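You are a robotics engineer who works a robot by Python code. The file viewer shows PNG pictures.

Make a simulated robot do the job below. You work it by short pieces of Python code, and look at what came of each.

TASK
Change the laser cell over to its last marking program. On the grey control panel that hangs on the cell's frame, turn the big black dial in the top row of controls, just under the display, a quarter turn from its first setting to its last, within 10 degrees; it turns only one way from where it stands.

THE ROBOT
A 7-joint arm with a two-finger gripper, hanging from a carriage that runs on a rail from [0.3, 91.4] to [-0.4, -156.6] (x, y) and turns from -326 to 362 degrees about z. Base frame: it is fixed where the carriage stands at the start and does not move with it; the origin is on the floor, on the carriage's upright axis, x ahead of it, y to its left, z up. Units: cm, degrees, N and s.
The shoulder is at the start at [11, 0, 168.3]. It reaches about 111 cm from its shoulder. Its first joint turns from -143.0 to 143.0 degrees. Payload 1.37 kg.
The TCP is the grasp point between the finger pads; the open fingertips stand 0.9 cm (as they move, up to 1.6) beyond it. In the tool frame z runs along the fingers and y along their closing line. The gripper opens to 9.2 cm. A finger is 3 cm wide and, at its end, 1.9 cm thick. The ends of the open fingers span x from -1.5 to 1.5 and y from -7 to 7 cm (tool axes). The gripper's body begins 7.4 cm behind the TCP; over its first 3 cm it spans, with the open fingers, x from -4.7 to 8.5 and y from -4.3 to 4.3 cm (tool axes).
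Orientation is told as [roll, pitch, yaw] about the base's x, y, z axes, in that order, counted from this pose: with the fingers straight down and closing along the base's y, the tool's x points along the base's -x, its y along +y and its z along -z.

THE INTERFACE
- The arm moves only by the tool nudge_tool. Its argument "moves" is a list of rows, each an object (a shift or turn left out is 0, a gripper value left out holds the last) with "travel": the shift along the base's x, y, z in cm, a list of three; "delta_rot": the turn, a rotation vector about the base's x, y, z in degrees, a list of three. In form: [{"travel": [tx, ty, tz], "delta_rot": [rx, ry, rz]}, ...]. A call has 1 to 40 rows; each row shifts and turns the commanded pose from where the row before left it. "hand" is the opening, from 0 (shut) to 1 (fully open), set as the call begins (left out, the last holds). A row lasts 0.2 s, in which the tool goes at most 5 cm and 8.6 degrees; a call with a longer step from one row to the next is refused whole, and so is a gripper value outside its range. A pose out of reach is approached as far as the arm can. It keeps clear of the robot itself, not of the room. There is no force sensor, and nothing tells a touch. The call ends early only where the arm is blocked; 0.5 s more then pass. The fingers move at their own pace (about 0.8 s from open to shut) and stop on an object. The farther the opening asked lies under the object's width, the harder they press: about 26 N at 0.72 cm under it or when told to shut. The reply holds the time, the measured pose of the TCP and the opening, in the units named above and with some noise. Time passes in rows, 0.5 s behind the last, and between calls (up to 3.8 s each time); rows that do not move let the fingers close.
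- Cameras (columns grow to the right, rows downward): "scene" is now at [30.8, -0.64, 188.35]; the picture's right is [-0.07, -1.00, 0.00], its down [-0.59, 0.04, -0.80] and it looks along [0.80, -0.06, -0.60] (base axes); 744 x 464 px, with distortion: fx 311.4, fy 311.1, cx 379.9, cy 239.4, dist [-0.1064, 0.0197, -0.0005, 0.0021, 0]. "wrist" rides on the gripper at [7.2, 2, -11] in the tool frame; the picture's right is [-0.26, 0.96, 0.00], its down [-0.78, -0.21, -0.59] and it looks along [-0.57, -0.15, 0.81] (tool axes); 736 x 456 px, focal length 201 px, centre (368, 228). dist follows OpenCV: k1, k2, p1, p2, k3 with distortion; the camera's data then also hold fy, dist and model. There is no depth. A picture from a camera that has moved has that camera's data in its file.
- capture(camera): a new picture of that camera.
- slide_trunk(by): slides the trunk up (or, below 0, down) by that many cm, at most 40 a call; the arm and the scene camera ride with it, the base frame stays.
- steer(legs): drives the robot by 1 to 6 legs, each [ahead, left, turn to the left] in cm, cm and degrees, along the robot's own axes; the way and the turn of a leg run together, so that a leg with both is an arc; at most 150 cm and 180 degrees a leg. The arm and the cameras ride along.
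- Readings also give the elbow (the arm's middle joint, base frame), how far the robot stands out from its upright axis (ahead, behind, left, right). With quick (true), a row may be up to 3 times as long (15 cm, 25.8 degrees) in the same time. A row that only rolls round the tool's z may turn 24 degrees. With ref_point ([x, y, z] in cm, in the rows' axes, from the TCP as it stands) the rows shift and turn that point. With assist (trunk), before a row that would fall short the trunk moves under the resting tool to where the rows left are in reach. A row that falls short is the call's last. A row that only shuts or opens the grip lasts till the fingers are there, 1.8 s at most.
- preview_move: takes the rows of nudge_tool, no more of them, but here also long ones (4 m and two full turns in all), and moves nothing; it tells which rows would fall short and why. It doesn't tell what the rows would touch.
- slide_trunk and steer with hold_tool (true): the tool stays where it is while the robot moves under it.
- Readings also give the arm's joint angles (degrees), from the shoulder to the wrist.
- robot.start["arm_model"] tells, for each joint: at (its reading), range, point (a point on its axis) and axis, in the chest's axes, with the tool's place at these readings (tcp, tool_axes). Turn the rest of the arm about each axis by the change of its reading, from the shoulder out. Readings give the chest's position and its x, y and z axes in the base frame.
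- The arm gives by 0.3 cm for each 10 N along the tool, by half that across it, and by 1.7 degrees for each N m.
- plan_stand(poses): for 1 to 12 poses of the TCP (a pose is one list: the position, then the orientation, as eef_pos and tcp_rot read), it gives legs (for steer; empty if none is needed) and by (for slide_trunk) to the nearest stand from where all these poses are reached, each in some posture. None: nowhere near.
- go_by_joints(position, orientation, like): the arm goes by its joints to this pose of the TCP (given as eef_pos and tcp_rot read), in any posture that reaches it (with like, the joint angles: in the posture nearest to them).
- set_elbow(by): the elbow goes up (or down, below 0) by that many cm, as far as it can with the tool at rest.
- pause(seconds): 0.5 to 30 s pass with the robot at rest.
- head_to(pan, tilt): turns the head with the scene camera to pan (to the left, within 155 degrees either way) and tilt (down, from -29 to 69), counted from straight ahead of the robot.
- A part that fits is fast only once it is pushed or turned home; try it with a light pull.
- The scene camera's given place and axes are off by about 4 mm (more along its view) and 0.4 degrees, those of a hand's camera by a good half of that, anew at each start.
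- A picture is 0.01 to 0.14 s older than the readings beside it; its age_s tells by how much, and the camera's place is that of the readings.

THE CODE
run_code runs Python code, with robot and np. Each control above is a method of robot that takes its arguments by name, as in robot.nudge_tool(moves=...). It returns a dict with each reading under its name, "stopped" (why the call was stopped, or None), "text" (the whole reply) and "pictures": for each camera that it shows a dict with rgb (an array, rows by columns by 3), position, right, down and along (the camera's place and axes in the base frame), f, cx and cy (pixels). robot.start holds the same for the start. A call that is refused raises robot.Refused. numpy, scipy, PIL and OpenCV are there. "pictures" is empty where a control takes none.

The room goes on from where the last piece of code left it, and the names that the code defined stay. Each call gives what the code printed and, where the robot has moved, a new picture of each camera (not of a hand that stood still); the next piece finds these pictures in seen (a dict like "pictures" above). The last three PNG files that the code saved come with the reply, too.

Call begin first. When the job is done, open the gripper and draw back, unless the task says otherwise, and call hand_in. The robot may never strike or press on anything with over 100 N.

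Request:
begin()

```text
The code runs in /workdir/runs/start0.
time: 0.0
eef_pos: [77.67, 18.06, 145.78]
tcp_rot: [-0.1, 0.1, 0.0]
opening: 9.2
joint angles: [-37.5, 37.3, 14.1, 2.0, -11.5, -39.0, 5.8]
elbow: [55.41, 15.81, 167.77]
trunk travel left (down, up): [-51.5, 6.6]
robot x, y, heading: [0.3, -0.05, 0.4]
stands out: [83.5, 14.0, 25.2, 10.8]
chest position: [0.06, 0.03, 159.86]
chest axes: [[1.0, 0.0, 0.0], [0.0, 1.0, 0.0], [0.0, 0.0, 1.0]]
head pan, tilt: [-4.2, 36.6]
at 0 s; pictures: scene, wrist
```

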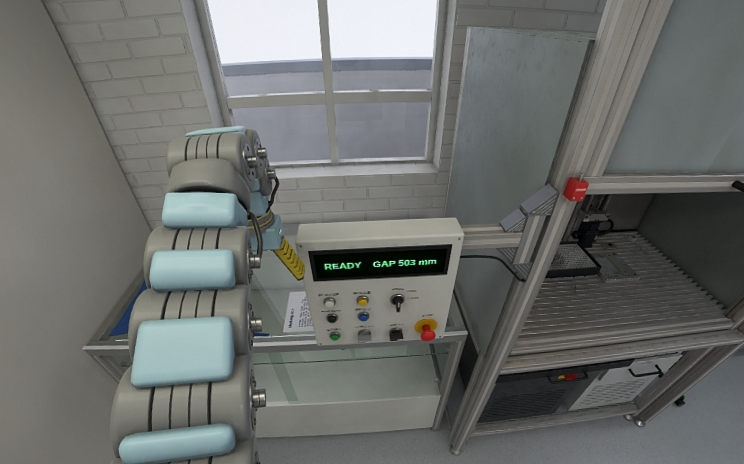

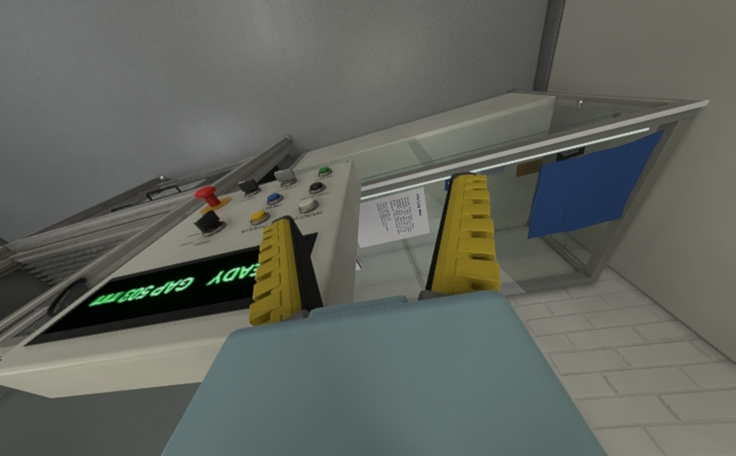

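```python
import cv2, json
from PIL import Image
print(robot.start.keys())
for k,v in robot.start.items():
    if k not in('pictures','text'): print(k,v)
for c,p in robot.start['pictures'].items():
    print(c,{k:(v if k!='rgb' else v.shape) for k,v in p.items()})
S0=robot.start['pictures']['scene'];W0=robot.start['pictures']['wrist']
def crop(p,box,name,s=4):
    im=Image.fromarray(p['rgb']).crop(box); im=im.resize((im.width*s,im.height*s),Image.BICUBIC); im.save(name)
crop(S0,(285,205,485,355),'a.png',5)
crop(W0,(150,140,370,290),'b.png',5)
```

```text
dict_keys(['stopped', 'text', 'time', 'eef_pos', 'tcp_rot', 'opening', 'joint angles', 'elbow', 'trunk travel left (down, up)', 'robot x, y, heading', 'stands out', 'chest position', 'chest axes', 'head pan, tilt', 'pictures', 'arm_model'])
stopped None
time 0.0
eef_pos [77.67, 18.06, 145.78]
tcp_rot [-0.1, 0.1, 0.0]
opening 9.2
joint angles [-37.5, 37.3, 14.1, 2.0, -11.5, -39.0, 5.8]
elbow [55.41, 15.81, 167.77]
trunk travel left (down, up) [-51.5, 6.6]
robot x, y, heading [0.3, -0.05, 0.4]
stands out [83.5, 14.0, 25.2, 10.8]
chest position [0.06, 0.03, 159.86]
chest axes [[1.0, 0.0, 0.0], [0.0, 1.0, 0.0], [0.0, 0.0, 1.0]]
head pan, tilt [-4.2, 36.6]
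arm_model {'at': [-37.53, 37.34, 14.1, 2.0, -11.52, -39.04, 5.79], 'range': [[-141.0, 141.0], [-24.0, 37.0], [-36.0, 36.0], [-17.0, 37.0], [-164.0, 164.0], [-39.0, 39.0], [-172.0, 172.0]], 'point': [[11.0, 0.0, 8.5], [19.49, 6.53, -7.22], [30.38, 12.79, -2.18], [55.42, 15.81, 8.13], [61.46, 16.42, 11.24], [77.76, 18.07, 7.32], [77.77, 18.07, 1.32]], 'axis': [[0.0, 0.0, -1.0], [1.8276, -2.3791, 0.0], [0.5948, 0.457, -1.854], [0.7576, -3.8631, -0.7091], [0.8854, 0.0899, 0.4561], [0.3023, -2.9847, 0.0015], [0.0004, -0.0004, -1.0]], 'slides': [False, False, False, False, False, False, False], 'tcp': [77.77, 18.06, -13.98], 'tool_axes': [[-1.0, 0.0002, -0.0004], [0.0002, 1.0, -0.0004], [0.0004, -0.0004, -1.0]]}
scene {'position': array([ 30.8 ,  -0.64, 188.35]), 'right': array([-0.0728, -0.9973,  0.    ]), 'down': array([-0.5946,  0.0434, -0.8028]), 'along': array([ 0.8007, -0.0584, -0.5962]), 'f': 311.4, 'cx': 379.9, 'cy': 239.4, 'fy': 311.1, 'dist': array([-0.1064,  0.0197, -0.0005,  0.0021,  0.    ]), 'model': 'radial', 'age_s': 0.046, 'rgb': (464, 744, 3)}
wrist {'position': array([ 70.61,  20.02, 156.78]), 'right': array([2.614e-01, 9.652e-01, 4.000e-04]), 'down': array([ 0.7792, -0.2112,  0.5902]), 'along': array([ 0.5697, -0.1539, -0.8073]), 'f': 201.0, 'cx': 368.0, 'cy': 228.0, 'age_s': 0.017, 'rgb': (456, 736, 3)}
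at 0 s; pictures: a.png, b.png
```

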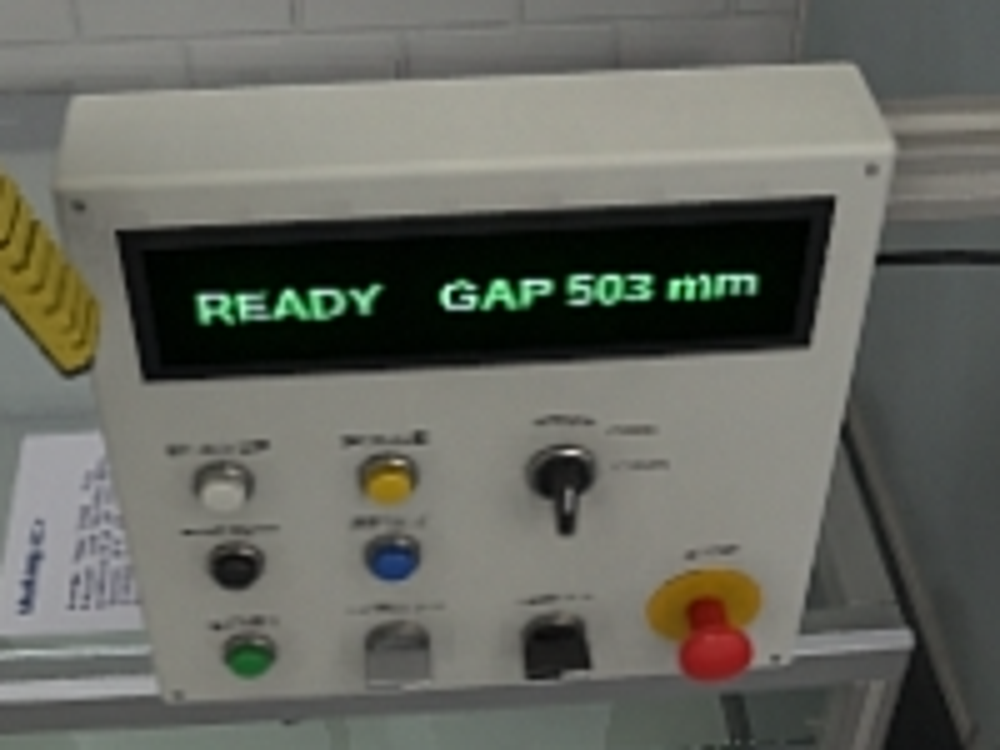

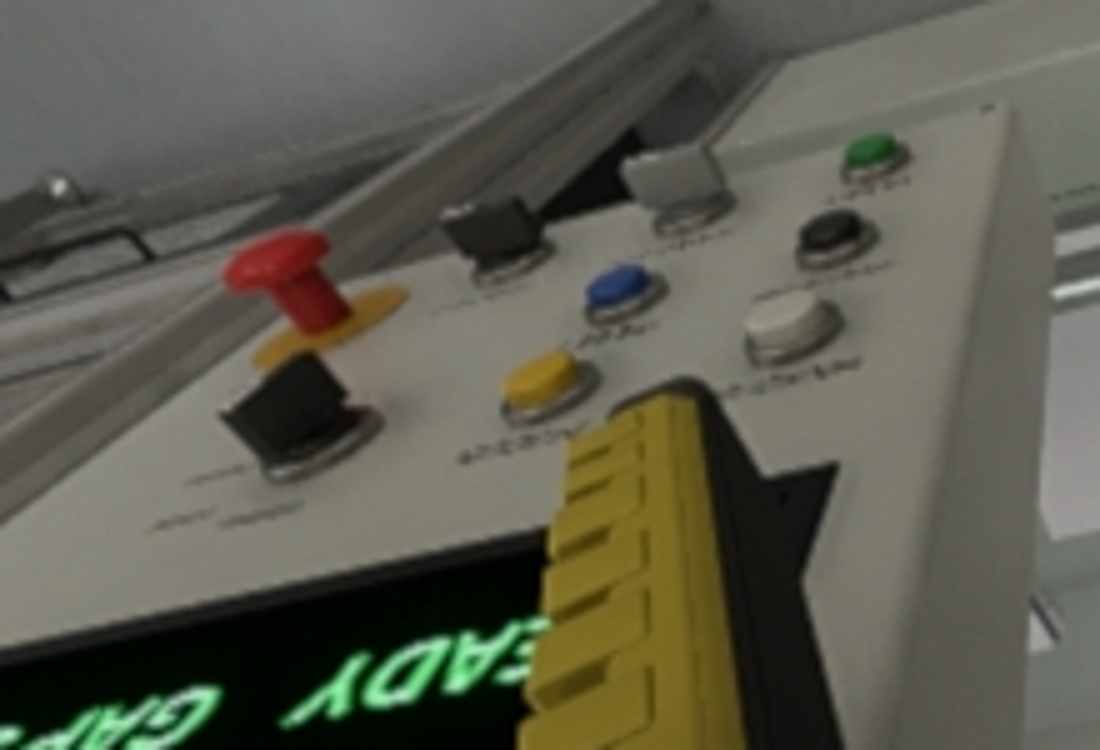

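```python
def ray(p,uv):
    K=np.array([[p['f'],0,p['cx']],[0,p.get('fy',p['f']),p['cy']],[0,0,1.]])
    d=np.array(p.get('dist',np.zeros(5)),float)
    xy=cv2.undistortPointsIter(np.array([[uv]],float),K,d,None,None,(3,100,1e-9))[0,0]
    v=xy[0]*np.array(p['right'])+xy[1]*np.array(p['down'])+np.array(p['along'])
    return np.array(p['position'],float),v/np.linalg.norm(v)
def proj(p,X):
    X=np.atleast_2d(X)-p['position']
    c=np.stack([X@p['right'],X@p['down'],X@p['along']],1)
    K=np.array([[p['f'],0,p['cx']],[0,p.get('fy',p['f']),p['cy']],[0,0,1.]])
    d=np.array(p.get('dist',np.zeros(5)),float)
    return cv2.projectPoints(c,np.zeros(3),np.zeros(3),K,d)[0][:,0]
def tri(rs):
    A=np.zeros((3,3));b=np.zeros(3)
    for o,v in rs:
        M=np.eye(3)-np.outer(v,v);A+=M;b+=M@o
    X=np.linalg.solve(A,b)
    return X,[np.linalg.norm(np.cross(X-o,v)) for o,v in rs]
def un(uv,box,s): return (box[0]+(uv[0]+.5)/s-.5,box[1]+(uv[1]+.5)/s-.5)
F={'white':((222,490),(783,318)),'yellow':((388,482),(540,378)),'blue':((391,560),(617,284)),'black':((235,568),(830,230)),'green':((248,658),(871,150)),'red':((716,652),(277,256)),'screw':((177,694),(988,107)),'dispBL':((143,380),(838,463)),'dialtop':((568,488),(224,414)),'dialbot':((566,532),(305,352)),'dialbase':((561,470),(322,447))}
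for k,(a,b) in F.items():
    X,e=tri([ray(S0,un(a,(285,205),5)),ray(W0,un(b,(150,140),5))]);print(k,X.round(2),np.round(e,2))
```

```text
white [ 81.83   7.94 131.98] [0.15 0.15]
yellow [ 8.1950e+01 -2.0000e-02  1.3175e+02] [0.2 0.2]
blue [8.1890e+01 8.0000e-02 1.2597e+02] [0.23 0.23]
black [ 81.9    7.95 126.02] [0.2 0.2]
green [ 81.89   8.   118.58] [0.17 0.17]
red [ 79.53 -16.69 119.62] [0.33 0.33]
screw [ 82.5   12.28 114.86] [0.11 0.11]
dispBL [ 82.49  10.85 138.84] [0.14 0.14]
dialtop [ 80.03  -8.51 132.92] [0.1 0.1]
dialbot [ 80.19  -8.52 129.42] [0.21 0.21]
dialbase [ 82.61  -8.52 131.26] [0.17 0.17]
at 0 s; pictures: none, as the robot has not moved
```

```python
from scipy.spatial.transform import Rotation as Rot
R0=np.diag([-1.,1,-1])
def Rtool(rpy): return Rot.from_euler('xyz',rpy,degrees=True).as_matrix()@R0
def rpy(R): return Rot.from_matrix(R@R0.T).as_euler('xyz',degrees=True)
def Rx(a): return Rot.from_rotvec([np.radians(a),0,0]).as_matrix()
Rh=Rtool([0,-90,0]);print(Rh.round(2))
import warnings;warnings.filterwarnings('ignore')
for base in (0,180):
    poses=[]
    for x,a in((66,0),(81,0),(81,45),(81,90),(70,90)):
        poses.append([x,-8.5,131.3]+list(map(float,rpy(Rx(base+a)@Rh))))
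    print(np.round(poses,1))
    r=robot.plan_stand(poses=poses);print(r)
print(robot.preview_move(moves=[{'travel':[-15,0,0]},{'travel':[0,-26.5,-14.5],'delta_rot':[0,-90,0]},{'travel':[18,0,0]},{'delta_rot':[90,0,0]}]))
```

```text
[[-0.  0.  1.]
 [ 0.  1.  0.]
 [-1.  0. -0.]]
[[ 66.   -8.5 131.3   0.  -90.    0. ]
 [ 81.   -8.5 131.3   0.  -90.    0. ]
 [ 81.   -8.5 131.3  90.  -45.  -90. ]
 [ 81.   -8.5 131.3  90.    0.  -90. ]
 [ 70.   -8.5 131.3  90.    0.  -90. ]]
{'stopped': None, 'text': 'legs: []\nby: 0.0', 'legs': [], 'by': 0.0, 'pictures': {}}
[[ 66.   -8.5 131.3 180.   90.    0. ]
 [ 81.   -8.5 131.3 180.   90.    0. ]
 [ 81.   -8.5 131.3 -90.   45.   90. ]
 [ 81.   -8.5 131.3 -90.    0.   90. ]
 [ 70.   -8.5 131.3 -90.    0.   90. ]]
{'stopped': None, 'text': 'legs: []\nby: 0.0', 'legs': [], 'by': 0.0, 'pictures': {}}
{'stopped': None, 'text': 'would fall short: row 1, 2, 3, 4 (row 1: joint 2, 6 at its end (1 is at the shoulder); short by 13.3 cm and 0.0 degrees; another posture of the arm reaches the last pose; with assist the robot looks for a place from which the rows are in reach)', 'would fall short': 'row 1, 2, 3, 4 (row 1: joint 2, 6 at its end (1 is at the shoulder); short by 13.3 cm and 0.0 degrees; another posture of the arm reaches the last pose; with assist the robot looks for a place from which the rows are in reach)', 'pictures': {}}
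at 0 s; pictures: scene, wrist
```

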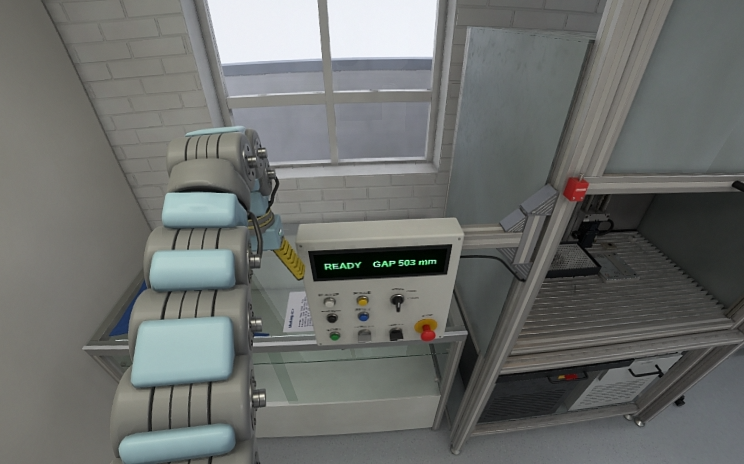

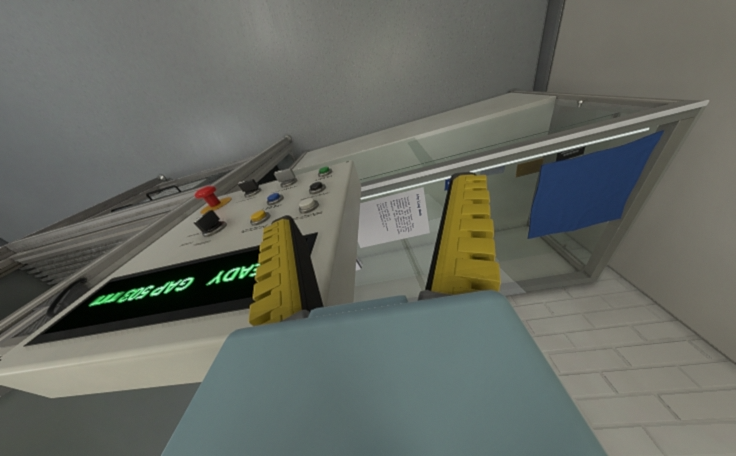

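```python
from scipy.optimize import least_squares
AM=robot.start['arm_model']
q0=np.array(AM['at']);RG=np.array(AM['range']);PT=np.array(AM['point']);AX=np.array(AM['axis'])
T0=np.array(AM['tcp']);TA=np.array(AM['tool_axes']).T
def fk(q,chest=np.array([0.06,0.03,159.86]),yaw=0):
    R=Rot.from_euler('z',yaw,degrees=True).as_matrix();t=np.array(chest,float);pts=[]
    for i in range(7):
        pts.append(R@PT[i]+t)
        Ri=Rot.from_rotvec(AX[i]*np.radians(q[i]-q0[i])).as_matrix()
        t=t+R@(PT[i]-Ri@PT[i]);R=R@Ri
    return R@T0+t,R@TA,np.array(pts)
def ik(p,R,qi,chest,w=0.02,yaw=0,qc=None):
    mid=RG.mean(1);half=(RG[:,1]-RG[:,0])/2
    def f(q):
        a,b,_=fk(q,chest,yaw)
        return np.r_[a-p,Rot.from_matrix(b@R.T).as_rotvec()*30,w*((q-mid)/half)**3*5 if qc is None else w*(q-qc)/half]
    s=least_squares(f,np.clip(qi,RG[:,0]+.01,RG[:,1]-.01),bounds=(RG[:,0],RG[:,1]))
    return s.x,np.linalg.norm(s.fun[:6])
rng=np.random.default_rng(0)
for dz in (0,-10,-20,-30,-40):
    ch=np.array([0.06,0.03,159.86+dz])
    for x in (64,72,81):
        sols=[]
        for k in range(12):
            q,e=ik(np.array([x,-8.5,131.3]),Rh,rng.uniform(RG[:,0],RG[:,1]),ch)
            if e<0.2 and not any(np.abs(q-s).max()<8 for s in sols): sols.append(q)
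        print(dz,x)
        for s in sols: print('   ',s.round(0),fk(s,ch)[2][3].round(0))
```

```text
0 64
    [ 42.  -2. -27.  36.  27. -30. -65.] [ 31.   9. 123.]
    [-10.  -1.  36.  24. 164.   6. -93.] [ 27. -25. 131.]
    [  23.    3.  -22.   26. -163.   13.  122.] [ 34.   9. 120.]
0 72
    [  25.    5.  -22.   21. -164.    8.  122.] [ 38.   7. 122.]
    [139. -13. -20.  -7.  60.  -4. 151.] [ 29.  -5. 126.]
    [ 37.   3. -25.  33.  18. -26. -57.] [ 36.   5. 122.]
    [-18.   1.  35.  20. 164.   2. -94.] [ 33. -22. 130.]
    [-14.   3.  27.  35.  -2. -22.  54.] [ 32. -19. 124.]
0 81
    [-11.   8.  21.  31.   8. -19.  34.] [ 40. -14. 122.]
    [ -21.    6.   24.   15. -161.   -2. -154.] [ 39. -13. 123.]
    [-31.  29.  27. -12. -30.  18.  22.] [ 58.  -0. 152.]
    [  29.    8.  -24.   15. -161.    3.  119.] [ 42.   4. 125.]
    [-66.  -8.  36.  11. -58. -11. 160.] [ 37.  -9. 132.]
    [ 33.   8. -21.  29.  12. -21. -44.] [ 41.   0. 122.]
    [ 76.   1. -35.  -0. 126.  -8. 150.] [ 37.  -8. 130.]
    [-26.   5.  35.  13. 160.  -3. -95.] [ 39. -17. 131.]
-10 64
-10 72
    [ 30.   8. -32.  37.  -5. -32. -57.] [ 42.   9. 120.]
-10 81
    [-24.  36.  27. -16. -35.  17.   8.] [ 56.  -5. 153.]
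    [ 39.  36. -27. -14.  19.  15.   1.] [ 54.  -8. 153.]
    [ -7.  12.  23.  33.  21. -25.  33.] [ 44. -18. 118.]
-20 64
    [-120.  -17.   30.  -17.    7.   16.  141.] [ 37.   5. 114.]
    [  -7.   14.   28.   30. -149.   22. -150.] [ 45. -20. 112.]
    [ 137.  -14.  -34.  -14.   28.    9. -160.] [ 30. -15. 114.]
-20 72
    [-119.  -19.   30.  -11.   10.    9.  142.] [ 38.   3. 116.]
    [ -13.   13.   27.   25. -150.   16. -158.] [ 46. -17. 111.]
-20 81
    [ 26.  16. -27.  33. -17. -32. -34.] [ 51.   3. 114.]
    [ -20.   14.   27.   18. -145.   11. -172.] [ 49. -11. 112.]
    [ -5.  18.  26.  34.  34. -30.  35.] [ 49. -20. 115.]
    [ 35.  15. -28.  17. 163.  11. 157.] [ 49.  -1. 113.]
-30 64
    [-116.  -22.   31.  -16.    4.   18.  157.] [ 40.   0. 111.]
-30 72
    [ 33.  20. -29.  23. 160.  22. 163.] [ 53.  -2. 110.]
    [ -15.   20.   27.   24. -145.   22. -168.] [ 53. -13. 109.]
-30 81
    [ -6.  23.  27.  33.  45. -33.  32.] [ 52. -20. 114.]
    [ 27.  22. -28.  32. -26. -35. -29.] [ 54.   2. 112.]
-40 64
    [  2.  37.  36.  37. 101. -38.  64.] [ 41. -29. 122.]
-40 72
-40 81
    [ 32.  27. -29.  29. -26. -36. -16.] [ 55.  -2. 110.]
    [ -29.   27.   29.   14. -144.   18.  165.] [ 57.  -3. 110.]
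    [  46.   27.  -30.   12.  159.   14. -172.] [ 53. -12. 110.]
    [ -9.  28.  27.  30.  47. -35.  23.] [ 54. -17. 111.]
at 0 s; pictures: none, as the robot has not moved
```

```python
for n,a,b in (('cab FL',(84,348),(708,102)),('panel TL front',(296,243),(353,330))):
    print(n,*[np.round(v,1) for v in tri([ray(S0,a),ray(W0,b)])])
def onx(p,uv,x):
    o,v=ray(p,uv);return o+v*(x-o[0])/v[0]
def onz(p,uv,z):
    o,v=ray(p,uv);return o+v*(z-o[2])/v[2]
for uv in((296,243),(463,235),(443,338),(317,346)): print('panel',onx(S0,uv,82.7).round(1))
print('post foot',onz(S0,(455,452),0).round(0),'wall/floor',onz(W0,(535,90),0).round(0),onz(W0,(548,5),0).round(0))
for dz in (0,5):
  ch=np.array([0.06,0.03,159.86+dz])
  for base in (0,180):
    print('dz',dz,'base',base)
    sols=[]
    for k in range(25):
        q,e=ik(np.array([81,-8.5,131.3]),Rx(base)@Rh,rng.uniform(RG[:,0],RG[:,1]),ch,w=0.05)
        if e<0.2 and not any(np.abs(q-s).max()<10 for s in sols): sols.append(q)
    for s in sols:
        q=s;es=[]
        for x in np.arange(79,64,-2):
            q,e=ik(np.array([x,-8.5,131.3]),Rx(base)@Rh,q,ch,w=0.2,qc=q);es.append(e)
        print('  ',s.round(0),'->',q.round(0),np.round(max(es),2))
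```

```text
cab FL [ 99.1 108.   92.2] [0.3 0.3]
panel TL front [ 86.7  14.1 147.5] [0.6 0.6]
panel [ 82.7  13.  149.7]
panel [ 82.7 -22.1 149.9]
panel [ 82.7 -22.4 113.8]
panel [ 82.7  13.2 113.6]
post foot [ 87. -45.   0.] wall/floor [103. 123.   0.] [ 64. 121.   0.]
dz 0 base 0
   [-11.   8.  21.  31.   8. -19.  34.] -> [-16.  -2.  30.  37. -15. -23.  68.] 0.0
   [ -21.    6.   24.   15. -161.   -2. -154.] -> [   0.    3.   12.   25. -164.    6. -172.] 1.06
   [ 76.   1. -35.  -0. 126.  -8. 150.] -> [141.  -9. -23. -10.  48.  -4. 172.] 3.28
   [ 43.  29. -27. -11.  14.  16. -12.] -> [ 56.  28. -36. -17.  17.  25. -12.] 1.55
   [-26.   5.  35.  13. 160.  -3. -95.] -> [-11.  -0.  36.  24. 164.   6. -92.] 0.0
   [ -78.  -11.   34.   -3. -128.  -12. -109.] -> [-141.  -14.    1.  -17. -103.  -14.  -68.] 5.61
   [-66.  -8.  36.  11. -58. -11. 159.] -> [-70. -24.  36.  25. -40. -32. 156.] 4.18
   [  29.    8.  -24.   15. -161.    3.  119.] -> [  26.    3.  -25.   25. -163.   12.  115.] 0.0
   [-31.  29.  27. -12. -30.  18.  22.] -> [-38.  25.  36. -17. -32.  28.  21.] 2.27
   [  78.    3.  -34.    6.   61.   -8. -136.] -> [ 141.   -8.  -32.  -11.  -21.   -0. -103.] 0.01
dz 0 base 180
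   [ 75.   3. -33.   4.  87.  -7.  18.] -> [141.  -8. -32. -11. -21.  -0.  77.] 0.01
   [ -38.   27.   32.  -10.  -32.   17. -151.] -> [ -38.   25.   36.  -17.  -32.   28. -159.] 2.26
   [ -12.    8.   15.   17. -157.    1.    4.] -> [  10.    4.   -5.   26. -164.   10.  -24.] 0.02
   [ 53.  28. -32.  -8.  16.  13. 160.] -> [ 56.  28. -36. -17.  17.  25. 168.] 1.54
   [-26.   5.  34.  13. 161.  -3.  83.] -> [-11.  -0.  36.  24. 164.   6.  87.] 0.0
   [ 38.   7. -25.  27.  13. -20. 126.] -> [ 40.  -1. -25.  36.  26. -29. 119.] 0.0
   [-62.  -6.  35.   8. -87.  -9.   3.] -> [-141.  -14.    1.  -17. -103.  -14.  112.] 5.6
   [ -19.    6.   27.   29.    4.  -18. -132.] -> [ -16.   -2.   30.   37.  -15.  -23. -112.] 0.0
dz 5 base 0
   [ 35.   7. -19.  26.  21. -18. -50.] -> [ 40.  -1. -18.  34.  35. -25. -56.] 0.0
   [ -66.   -5.   33.   -0. -131.  -13. -128.] -> [-141.  -13.    1.  -17. -104.  -14.  -70.] 3.28
   [ 43.  26. -25.  -9.   8.  16. -15.] -> [ 56.  24. -33. -17.  10.  25. -18.] 0.0
   [-14.   6.  20.  28.   1. -16.  36.] -> [ -9.  -1.  19.  37. -10. -20.  44.] 0.0
   [-31.  25.  26. -10. -23.  19.  25.] -> [-38.  22.  33. -17. -25.  29.  24.] 0.0
   [  71.    3.  -30.    9.   57.  -10. -125.] -> [ 141.   -8.  -22.   -8.   34.   -6. -172.] 2.48
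   [-19.   6.  29.  15. 141.  -3. -87.] -> [ -9.  -0.  30.  23. 153.   4. -94.] 0.0
   [  27.    8.  -23.   15. -143.    2.  103.] -> [  26.    2.  -23.   24. -152.   10.  106.] 0.0
   [ 73.   3. -31.  -1. 131. -11. 151.] -> [141.  -8. -20. -10.  52.  -6. 166.] 2.24
   [ -18.    6.   19.   14. -159.   -4. -164.] -> [  -2.    1.   12.   23. -164.    1. -172.] 1.21
dz 5 base 180
   [ 69.   4. -29.   6.  85.  -9.  29.] -> [141.  -8. -20. -10.  52.  -6. -14.] 2.24
   [  22.    8.  -19.   16. -145.    2.  -68.] -> [  21.    2.  -19.   24. -152.    9.  -65.] 0.0
   [ 43.   5. -24.  24.  24. -17. 117.] -> [ 47.  -3. -23.  33.  37. -26. 110.] 0.0
   [-45.   1.  28.  12. -97.  -8. -19.] -> [-45. -14.  35.  28. -46. -25. -57.] 0.0
   [  -9.    8.    9.   16. -146.   -1.  -17.] -> [   1.    1.    6.   24. -164.    3.   -4.] 0.0
   [-18.   6.  28.  15. 143.  -3.  89.] -> [ -8.  -0.  29.  23. 154.   3.  84.] 0.0
   [ 52.  24. -30.  -7.   8.  13. 158.] -> [ 62.  24. -36. -15.   9.  23. 159.] 0.0
   [ -27.    4.   27.   26.  -10.  -14. -120.] -> [ -21.   -4.   25.   34.  -26.  -20. -112.] 0.0
at 0 s; pictures: none, as the robot has not moved
```

```python
ch=np.array([0.06,0.03,164.86])
qt,e=ik(np.array([67,-8.5,131.3]),Rh,np.array([-12,0,20,35,-8,-20,44.]),ch,w=0.05);print(qt.round(1),e)
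for s in np.linspace(0,1,9):
    p,R,pts=fk(q0+(qt-q0)*s,ch,30);print(p.round(0),pts[3].round(0),pts[5].round(0))
def show(r):
    print({k:r[k] for k in ('stopped','time','eef_pos','tcp_rot','opening','joint angles','elbow','robot x, y, heading','chest position') if k in r})
r=robot.slide_trunk(by=5);show(r)
r=robot.steer(legs=[[0,0,30]]);show(r)
```

```text
[-26.7  -4.9  27.8  32.2 -31.1 -19.5  80.2] 0.004810130968311569
[ 58.  55. 151.] [ 40.  41. 173.] [ 58.  55. 172.]
[ 67.  51. 142.] [ 43.  42. 163.] [ 63.  53. 163.]
[ 75.  45. 135.] [ 45.  40. 153.] [ 66.  49. 154.]
[ 80.  37. 131.] [ 45.  35. 144.] [ 66.  43. 147.]
[ 82.  31. 130.] [ 44.  29. 136.] [ 65.  37. 141.]
[ 81.  26. 131.] [ 42.  21. 131.] [ 62.  31. 136.]
[ 78.  25. 132.] [ 39.  13. 128.] [ 57.  26. 133.]
[ 72.  25. 132.] [ 36.   4. 128.] [ 51.  20. 132.]
[ 62.  26. 131.] [ 32.  -4. 129.] [ 44.  15. 131.]
{'stopped': None, 'time': 1.2, 'eef_pos': [77.78, 18.04, 150.77], 'tcp_rot': [-0.1, 0.1, 0.0], 'opening': 9.17, 'joint angles': [-37.7, 37.3, 14.2, 2.0, -11.5, -39.0, 5.7], 'elbow': [55.55, 15.71, 172.92], 'robot x, y, heading': [0.3, -0.05, 0.4], 'chest position': [-0.06, 0.03, 164.82]}
{'stopped': None, 'time': 3.2, 'eef_pos': [58.29, 54.45, 150.8], 'tcp_rot': [-0.1, 0.0, 29.9], 'opening': 9.17, 'joint angles': [-37.6, 37.3, 14.2, 2.0, -11.6, -39.0, 5.8], 'elbow': [40.27, 41.42, 172.94], 'robot x, y, heading': [0.05, 0.02, 29.9], 'chest position': [-0.06, 0.03, 164.82]}
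at 3 s; pictures: scene, wrist
```

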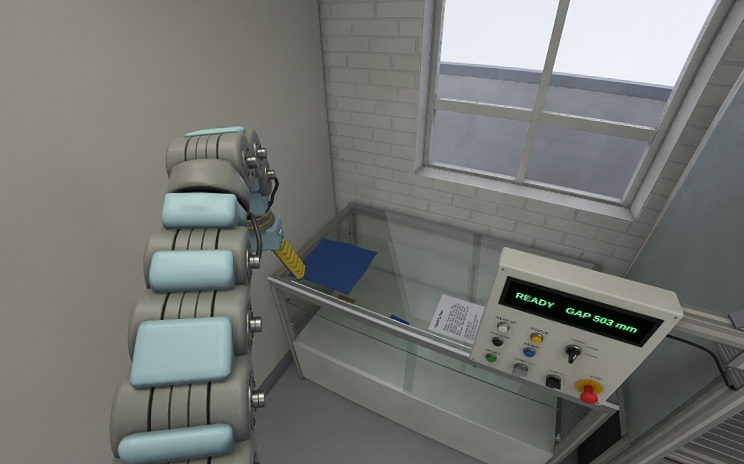

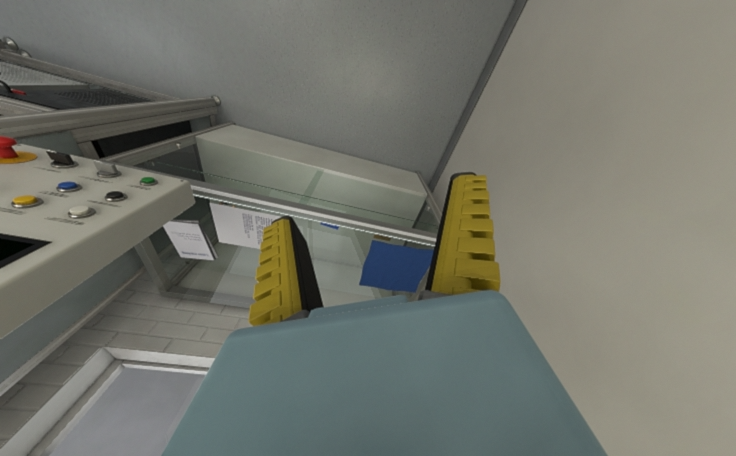

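```python
S1=seen['scene'];W1=seen['wrist']
r=robot.steer(legs=[[0,0,15]]);show(r)
hd=r['robot x, y, heading'][2]
Rz=Rot.from_euler('z',hd,degrees=True).as_matrix()
qt,e=ik(np.array([67,-8.5,131.3]),Rh,np.array([-12,0,20,35,-8,-20,44.]),ch,w=0.2,qc=np.array([-12,0,20,33,-8,-20,44.]));print(qt.round(1),e)
r=robot.go_by_joints(position=list(map(float,Rz@np.array([67,-8.5,131.3]))),orientation=list(map(float,rpy(Rz@Rh))),like=list(map(float,qt)));show(r)
```

```text
{'stopped': None, 'time': 4.6, 'eef_pos': [42.37, 67.62, 150.86], 'tcp_rot': [-0.1, 0.0, 44.8], 'opening': 9.17, 'joint angles': [-37.6, 37.3, 14.2, 2.0, -11.6, -39.0, 5.8], 'elbow': [28.05, 50.35, 172.8], 'robot x, y, heading': [0.13, -0.02, 44.6], 'chest position': [-0.06, 0.04, 164.82]}
[-11.4  -0.3  20.4  35.5 -10.7 -19.8  46.9] 0.00010378915789892308
{'stopped': None, 'time': 12.6, 'eef_pos': [53.63, 40.87, 131.26], 'tcp_rot': [91.9, -90.0, -47.4], 'opening': 9.17, 'joint angles': [2.5, -3.8, 35.8, 31.4, -19.8, -10.5, 88.0], 'elbow': [28.49, 1.91, 130.86], 'robot x, y, heading': [0.13, -0.02, 44.7], 'chest position': [0.09, 0.08, 164.55]}
at 13 s; pictures: scene, wrist
```

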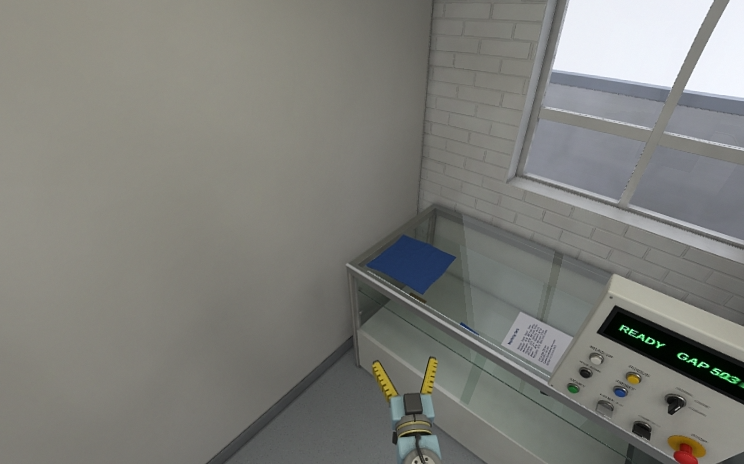

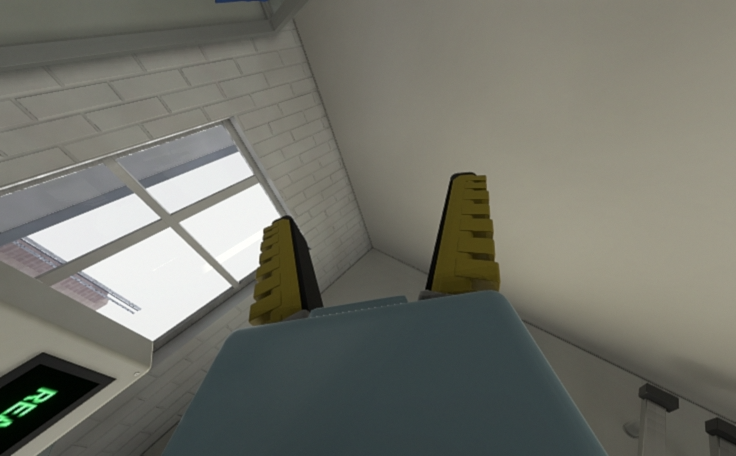

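```python
S2=seen['scene']
r=robot.steer(legs=[[0,0,-44.7]]);show(r)
print(Rtool(r['tcp_rot']).round(3))
print(robot.preview_move(moves=[{'travel':[14,0,0]},{'delta_rot':[95,0,0]},{'travel':[-10,0,0]}])['text'])
```

```text
{'stopped': None, 'time': 15.1, 'eef_pos': [67.11, -8.85, 131.24], 'tcp_rot': [71.9, -89.9, -72.4], 'opening': 9.17, 'joint angles': [2.5, -3.8, 35.9, 31.4, -19.6, -10.5, 88.0], 'elbow': [21.69, -18.81, 130.81], 'robot x, y, heading': [0.04, -0.28, -0.1], 'chest position': [0.09, 0.08, 164.55]}
[[-0.001  0.009  1.   ]
 [ 0.002  1.    -0.009]
 [-1.     0.002 -0.001]]
every row is in reach
at 15 s; pictures: scene, wrist
```

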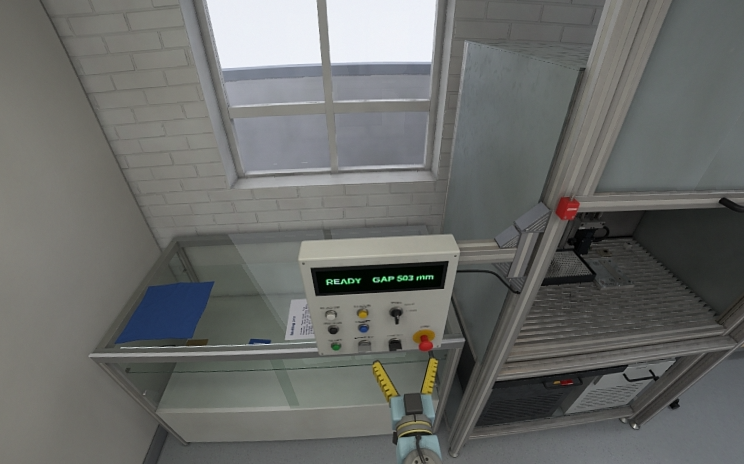

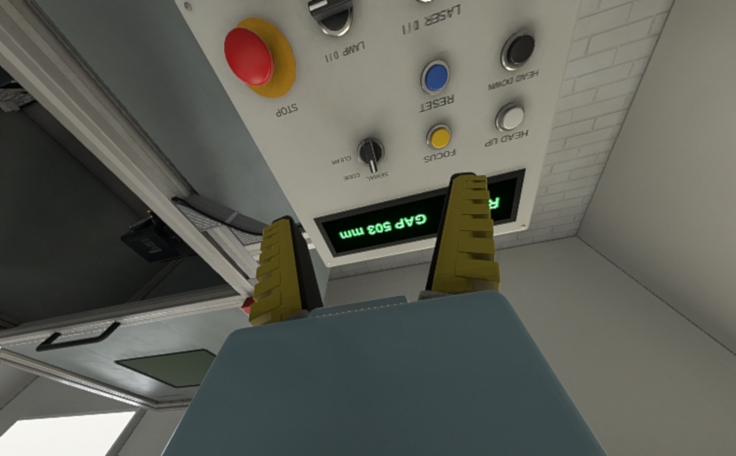

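```python
S3=seen['scene'];W3=seen['wrist']
last=r
def goto(p,R,hand=None,step=1.5,ang=5,extra=1):
    global last
    p0=np.array(last['eef_pos']);Rc=Rtool(last['tcp_rot'])
    d=np.array(p)-p0;rv=np.degrees(Rot.from_matrix(R@Rc.T).as_rotvec())
    n=int(max(1,np.ceil(np.linalg.norm(d)/step),np.ceil(np.linalg.norm(rv)/ang)))
    rows=[{'travel':list(map(float,d/n)),'delta_rot':list(map(float,rv/n))}]*n+[{'travel':[0,0,0]}]*extra
    kw={} if hand is None else {'hand':hand}
    last=robot.nudge_tool(moves=rows,**kw);show(last);return last
goto([73,-8.5,131.3],Rh)
W4=robot.capture(camera='wrist')['pictures']['wrist'];S4=robot.capture(camera='scene')['pictures']['scene']
print(Rtool(last['tcp_rot']).round(3))
crop(W3,(320,110,420,200),'a.png',8)
c=proj(W4,[82,-8.5,131.3])[0];print(c)
crop(W4,(310,120,430,220),'b.png',8)
crop(S4,(360,290,450,360),'c.png',10)
```

```text
{'stopped': None, 'time': 16.4, 'eef_pos': [72.64, -8.56, 131.27], 'tcp_rot': [121.0, -89.9, -120.8], 'opening': 9.17, 'joint angles': [-5.7, -1.1, 29.7, 28.0, -13.4, -8.6, 72.0], 'elbow': [26.68, -16.79, 128.55], 'robot x, y, heading': [0.04, -0.28, -0.1], 'chest position': [-0.11, -0.01, 164.75]}
[[ 0.001 -0.003  1.   ]
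 [ 0.001  1.     0.003]
 [-1.     0.001  0.001]]
[368.35520839 169.92474998]
at 16 s; pictures: scene, wrist, a.png, b.png, c.png
```

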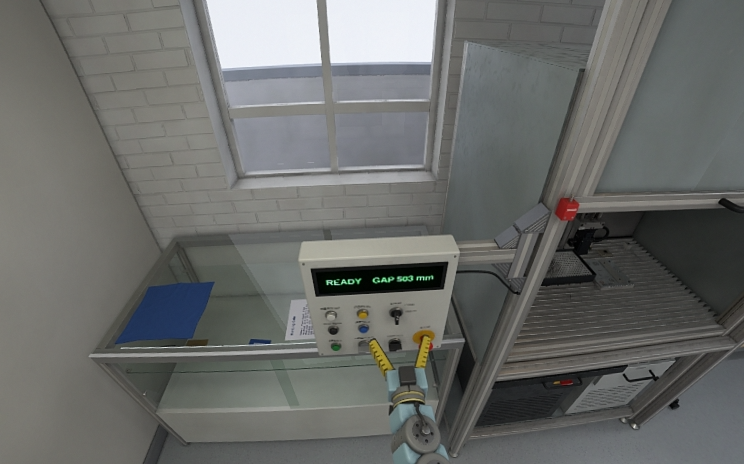

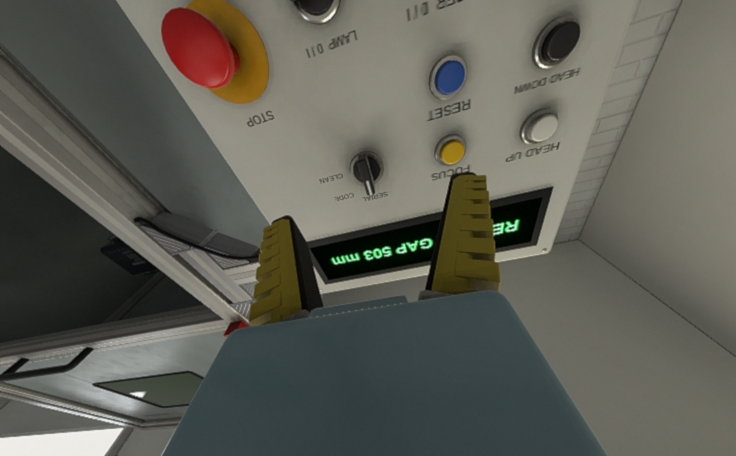

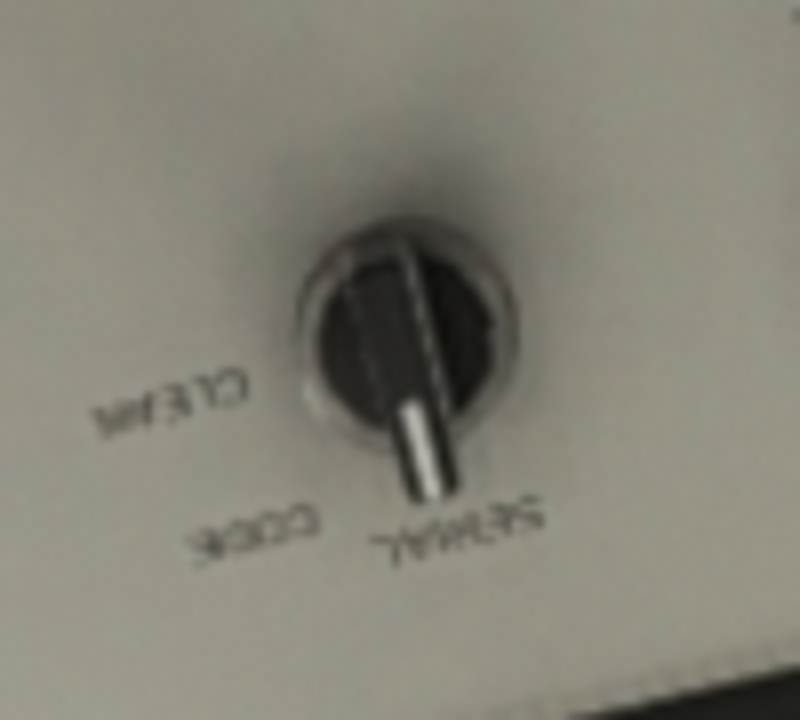

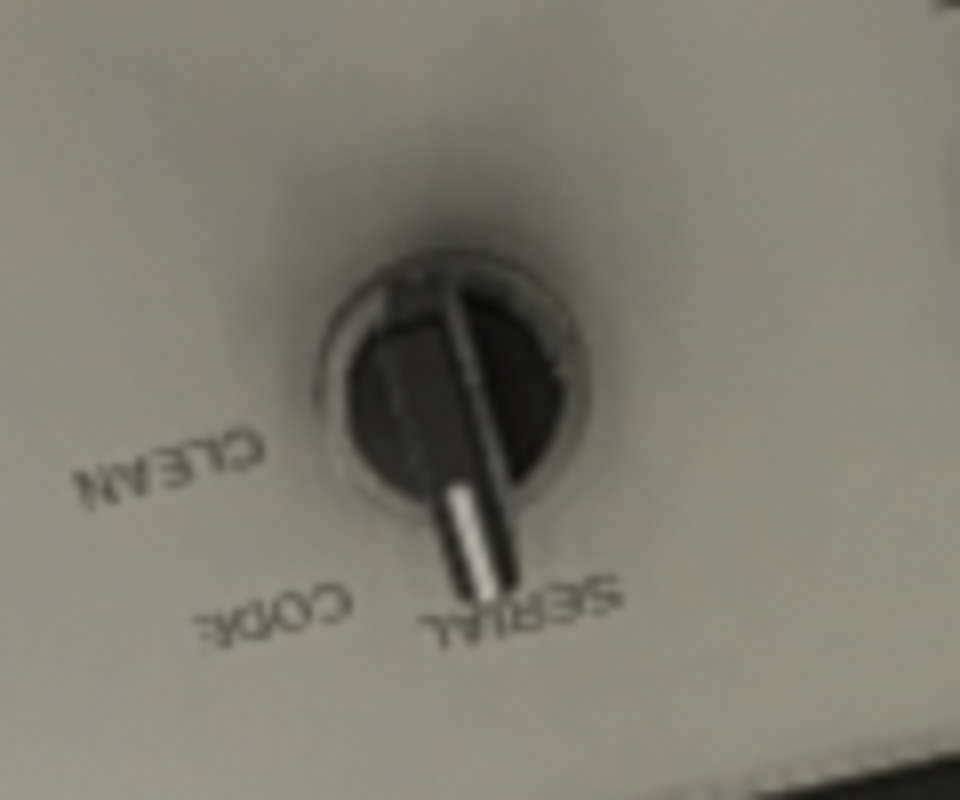

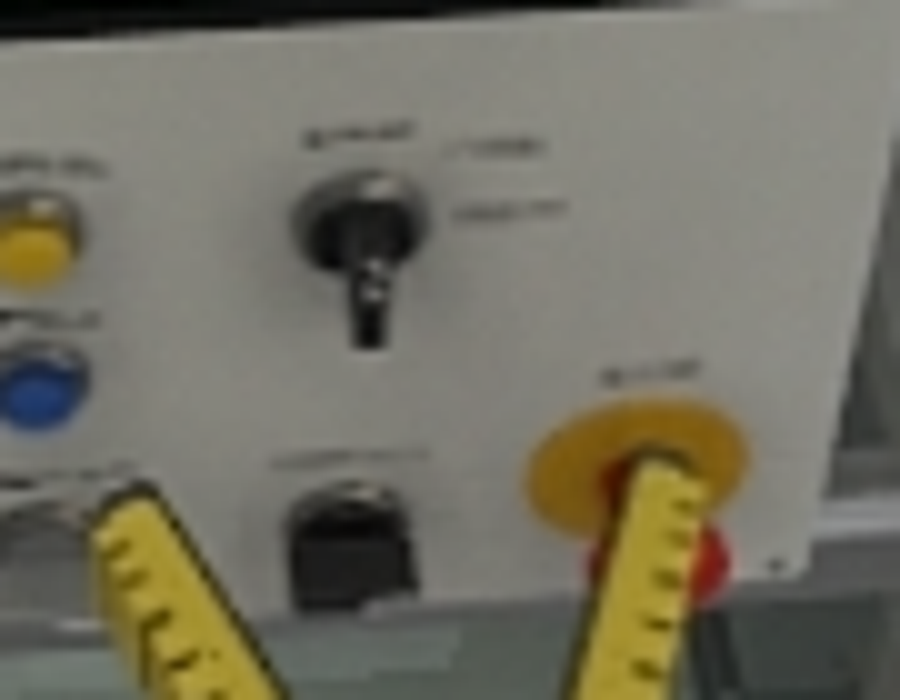

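```python
views={0:W4};tcps={0:last}
for a in (-90,90):
    goto([73,-8.5,131.3],Rx(a)@Rh,ang=8,extra=2)
    views[a]=robot.capture(camera='wrist')['pictures']['wrist'];tcps[a]=last
def rect(p,x,yc=-8.5,zc=131.3,half=5,n=600):
    ys=yc+np.linspace(half,-half,n);zs=zc+np.linspace(half,-half,n)
    Y,Z=np.meshgrid(ys,zs);P=np.stack([np.full(Y.size,x),Y.ravel(),Z.ravel()],1)
    uv=proj(p,P).reshape(n,n,2).astype(np.float32)
    im=cv2.remap(p['rgb'],uv[...,0],uv[...,1],cv2.INTER_CUBIC)
    return im
def grid(im,half=5):
    im=im.copy();n=im.shape[0]
    for k in range(-int(half),int(half)+1):
        u=int(round((n-1)/2+k*(n-1)/2/half))
        cv2.line(im,(u,0),(u,12),(255,0,0),1);cv2.line(im,(0,u),(12,u),(255,0,0),1)
    cv2.drawMarker(im,(n//2,n//2),(0,255,0),cv2.MARKER_CROSS,30,1)
    return im
Image.fromarray(np.hstack([grid(rect(views[a],82.7,n=500)) for a in(-90,0,90)])).save('a.png')
Image.fromarray(np.hstack([grid(rect(views[a],80.1,n=500)) for a in(-90,0,90)])).save('b.png')
```

```text
{'stopped': None, 'time': 19.6, 'eef_pos': [73.15, -8.5, 131.5], 'tcp_rot': [-90.2, 0.3, 89.9], 'opening': 9.17, 'joint angles': [-8.8, -1.5, 32.8, 27.6, -17.0, -9.2, -8.7], 'elbow': [27.33, -17.53, 129.9], 'robot x, y, heading': [0.04, -0.28, -0.1], 'chest position': [-0.08, 0.01, 164.5]}
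{'stopped': None, 'time': 24.5, 'eef_pos': [73.08, -8.5, 130.95], 'tcp_rot': [90.5, 3.9, -89.9], 'opening': 9.17, 'joint angles': [-12.9, -2.6, 36.6, 26.8, -23.6, -9.7, -170.2], 'elbow': [27.26, -17.97, 131.57], 'robot x, y, heading': [0.04, -0.28, -0.1], 'chest position': [-0.01, -0.0, 164.61]}
at 24 s; pictures: scene, wrist, a.png, b.png
```

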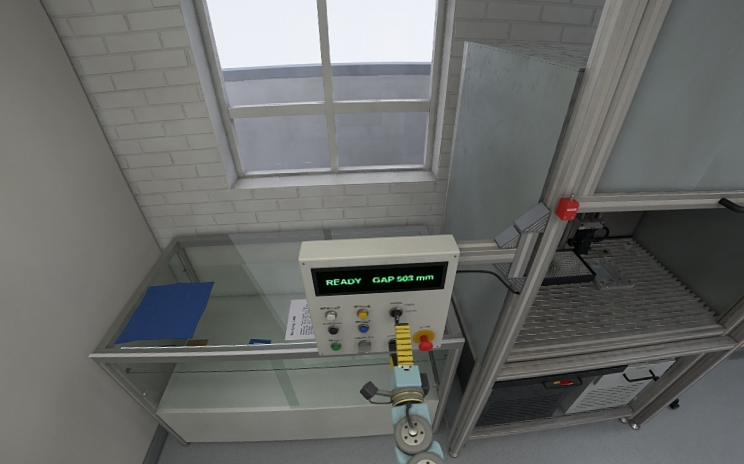

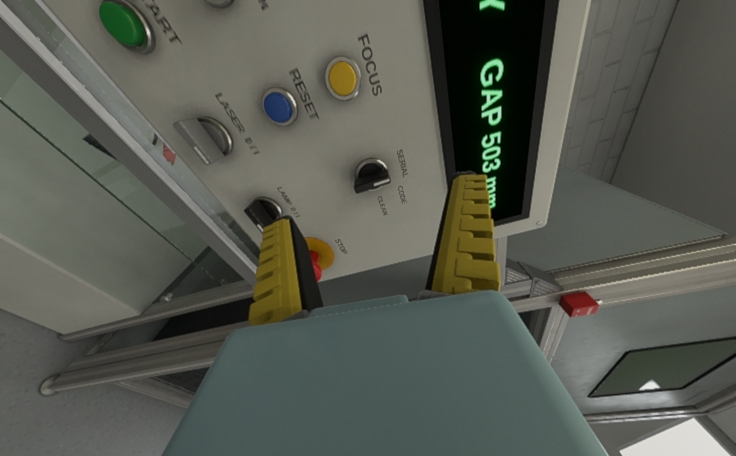

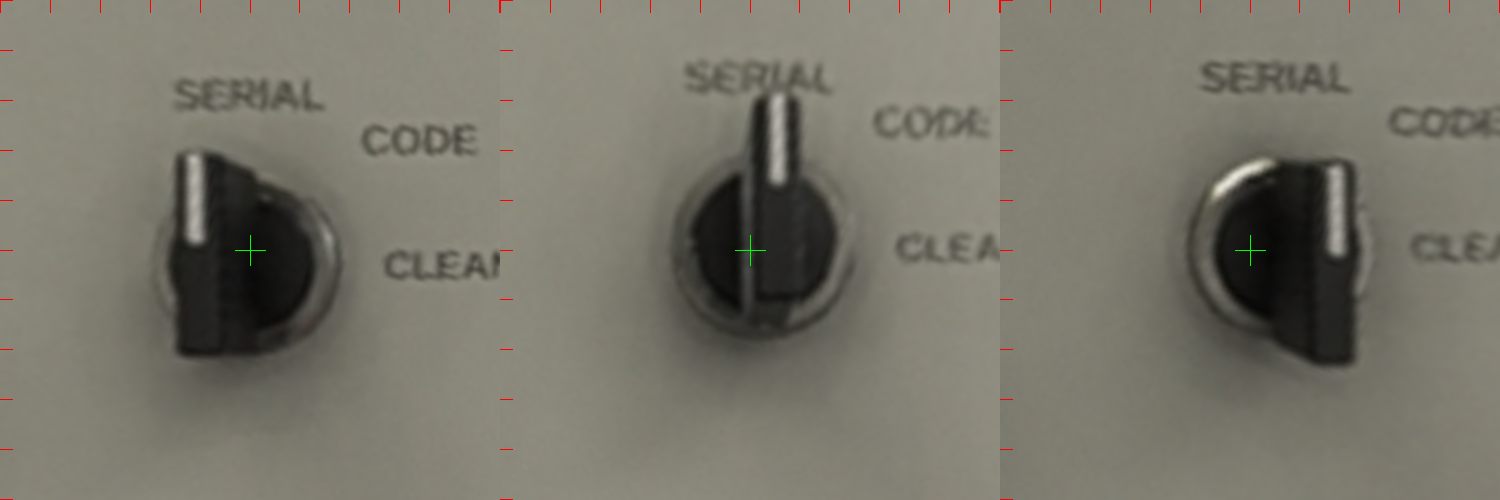

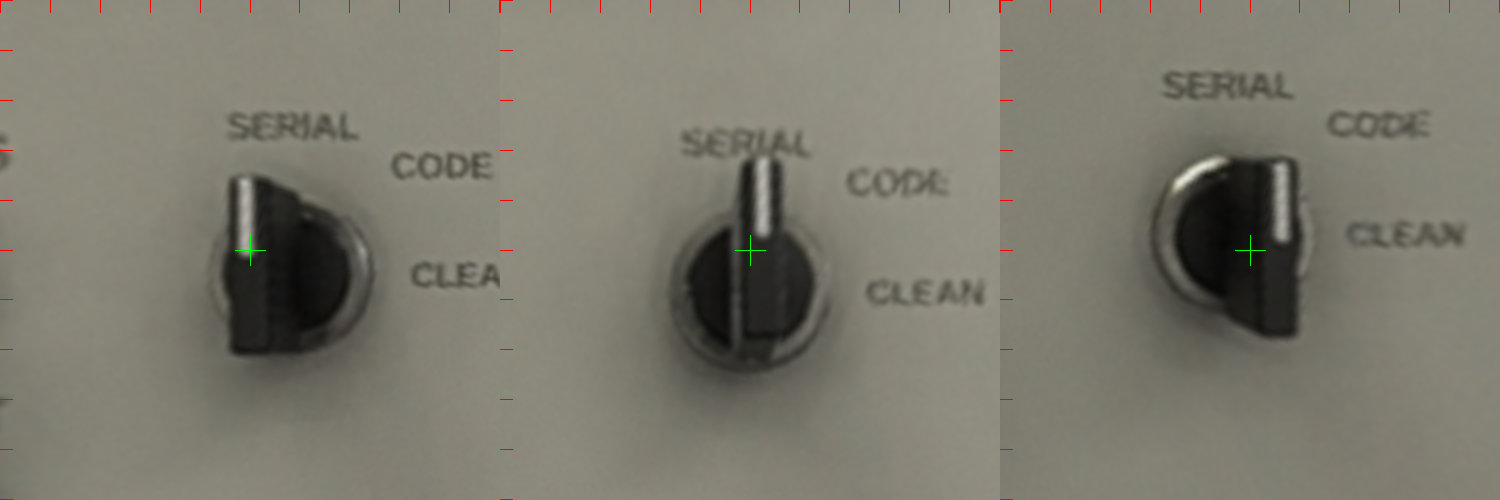

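```python
goto([73,-8.5,131.3],Rx(180)@Rh,ang=8,extra=2)
views[180]=robot.capture(camera='wrist')['pictures']['wrist'];tcps[180]=last
A=(-90,0,90,180)
ims=[grid(rect(views[a],82.7,n=500)) for a in A]
Image.fromarray(np.vstack([np.hstack(ims[:2]),np.hstack(ims[2:])])).save('a.png')
ims=[grid(rect(views[a],80.1,n=500,half=3),3) for a in A]
Image.fromarray(np.vstack([np.hstack(ims[:2]),np.hstack(ims[2:])])).save('b.png')
for a in A: print(a,views[a]['position'],tcps[a]['eef_pos'])
```

```text
{'stopped': None, 'time': 27.1, 'eef_pos': [72.87, -8.49, 131.38], 'tcp_rot': [-83.5, 89.4, 96.6], 'opening': 9.17, 'joint angles': [0.0, -0.2, 22.0, 28.8, -0.5, -8.2, -135.0], 'elbow': [26.44, -14.37, 125.76], 'robot x, y, heading': [0.04, -0.28, -0.1], 'chest position': [-0.08, -0.07, 164.61]}
-90 [ 62.15 -15.46 129.44] [73.15, -8.5, 131.5]
0 [ 61.7   -6.63 124.14] [72.64, -8.56, 131.27]
90 [ 61.88  -1.42 133.47] [73.08, -8.5, 130.95]
180 [ 61.73 -10.4  138.53] [72.87, -8.49, 131.38]
at 27 s; pictures: scene, wrist, a.png, b.png
```

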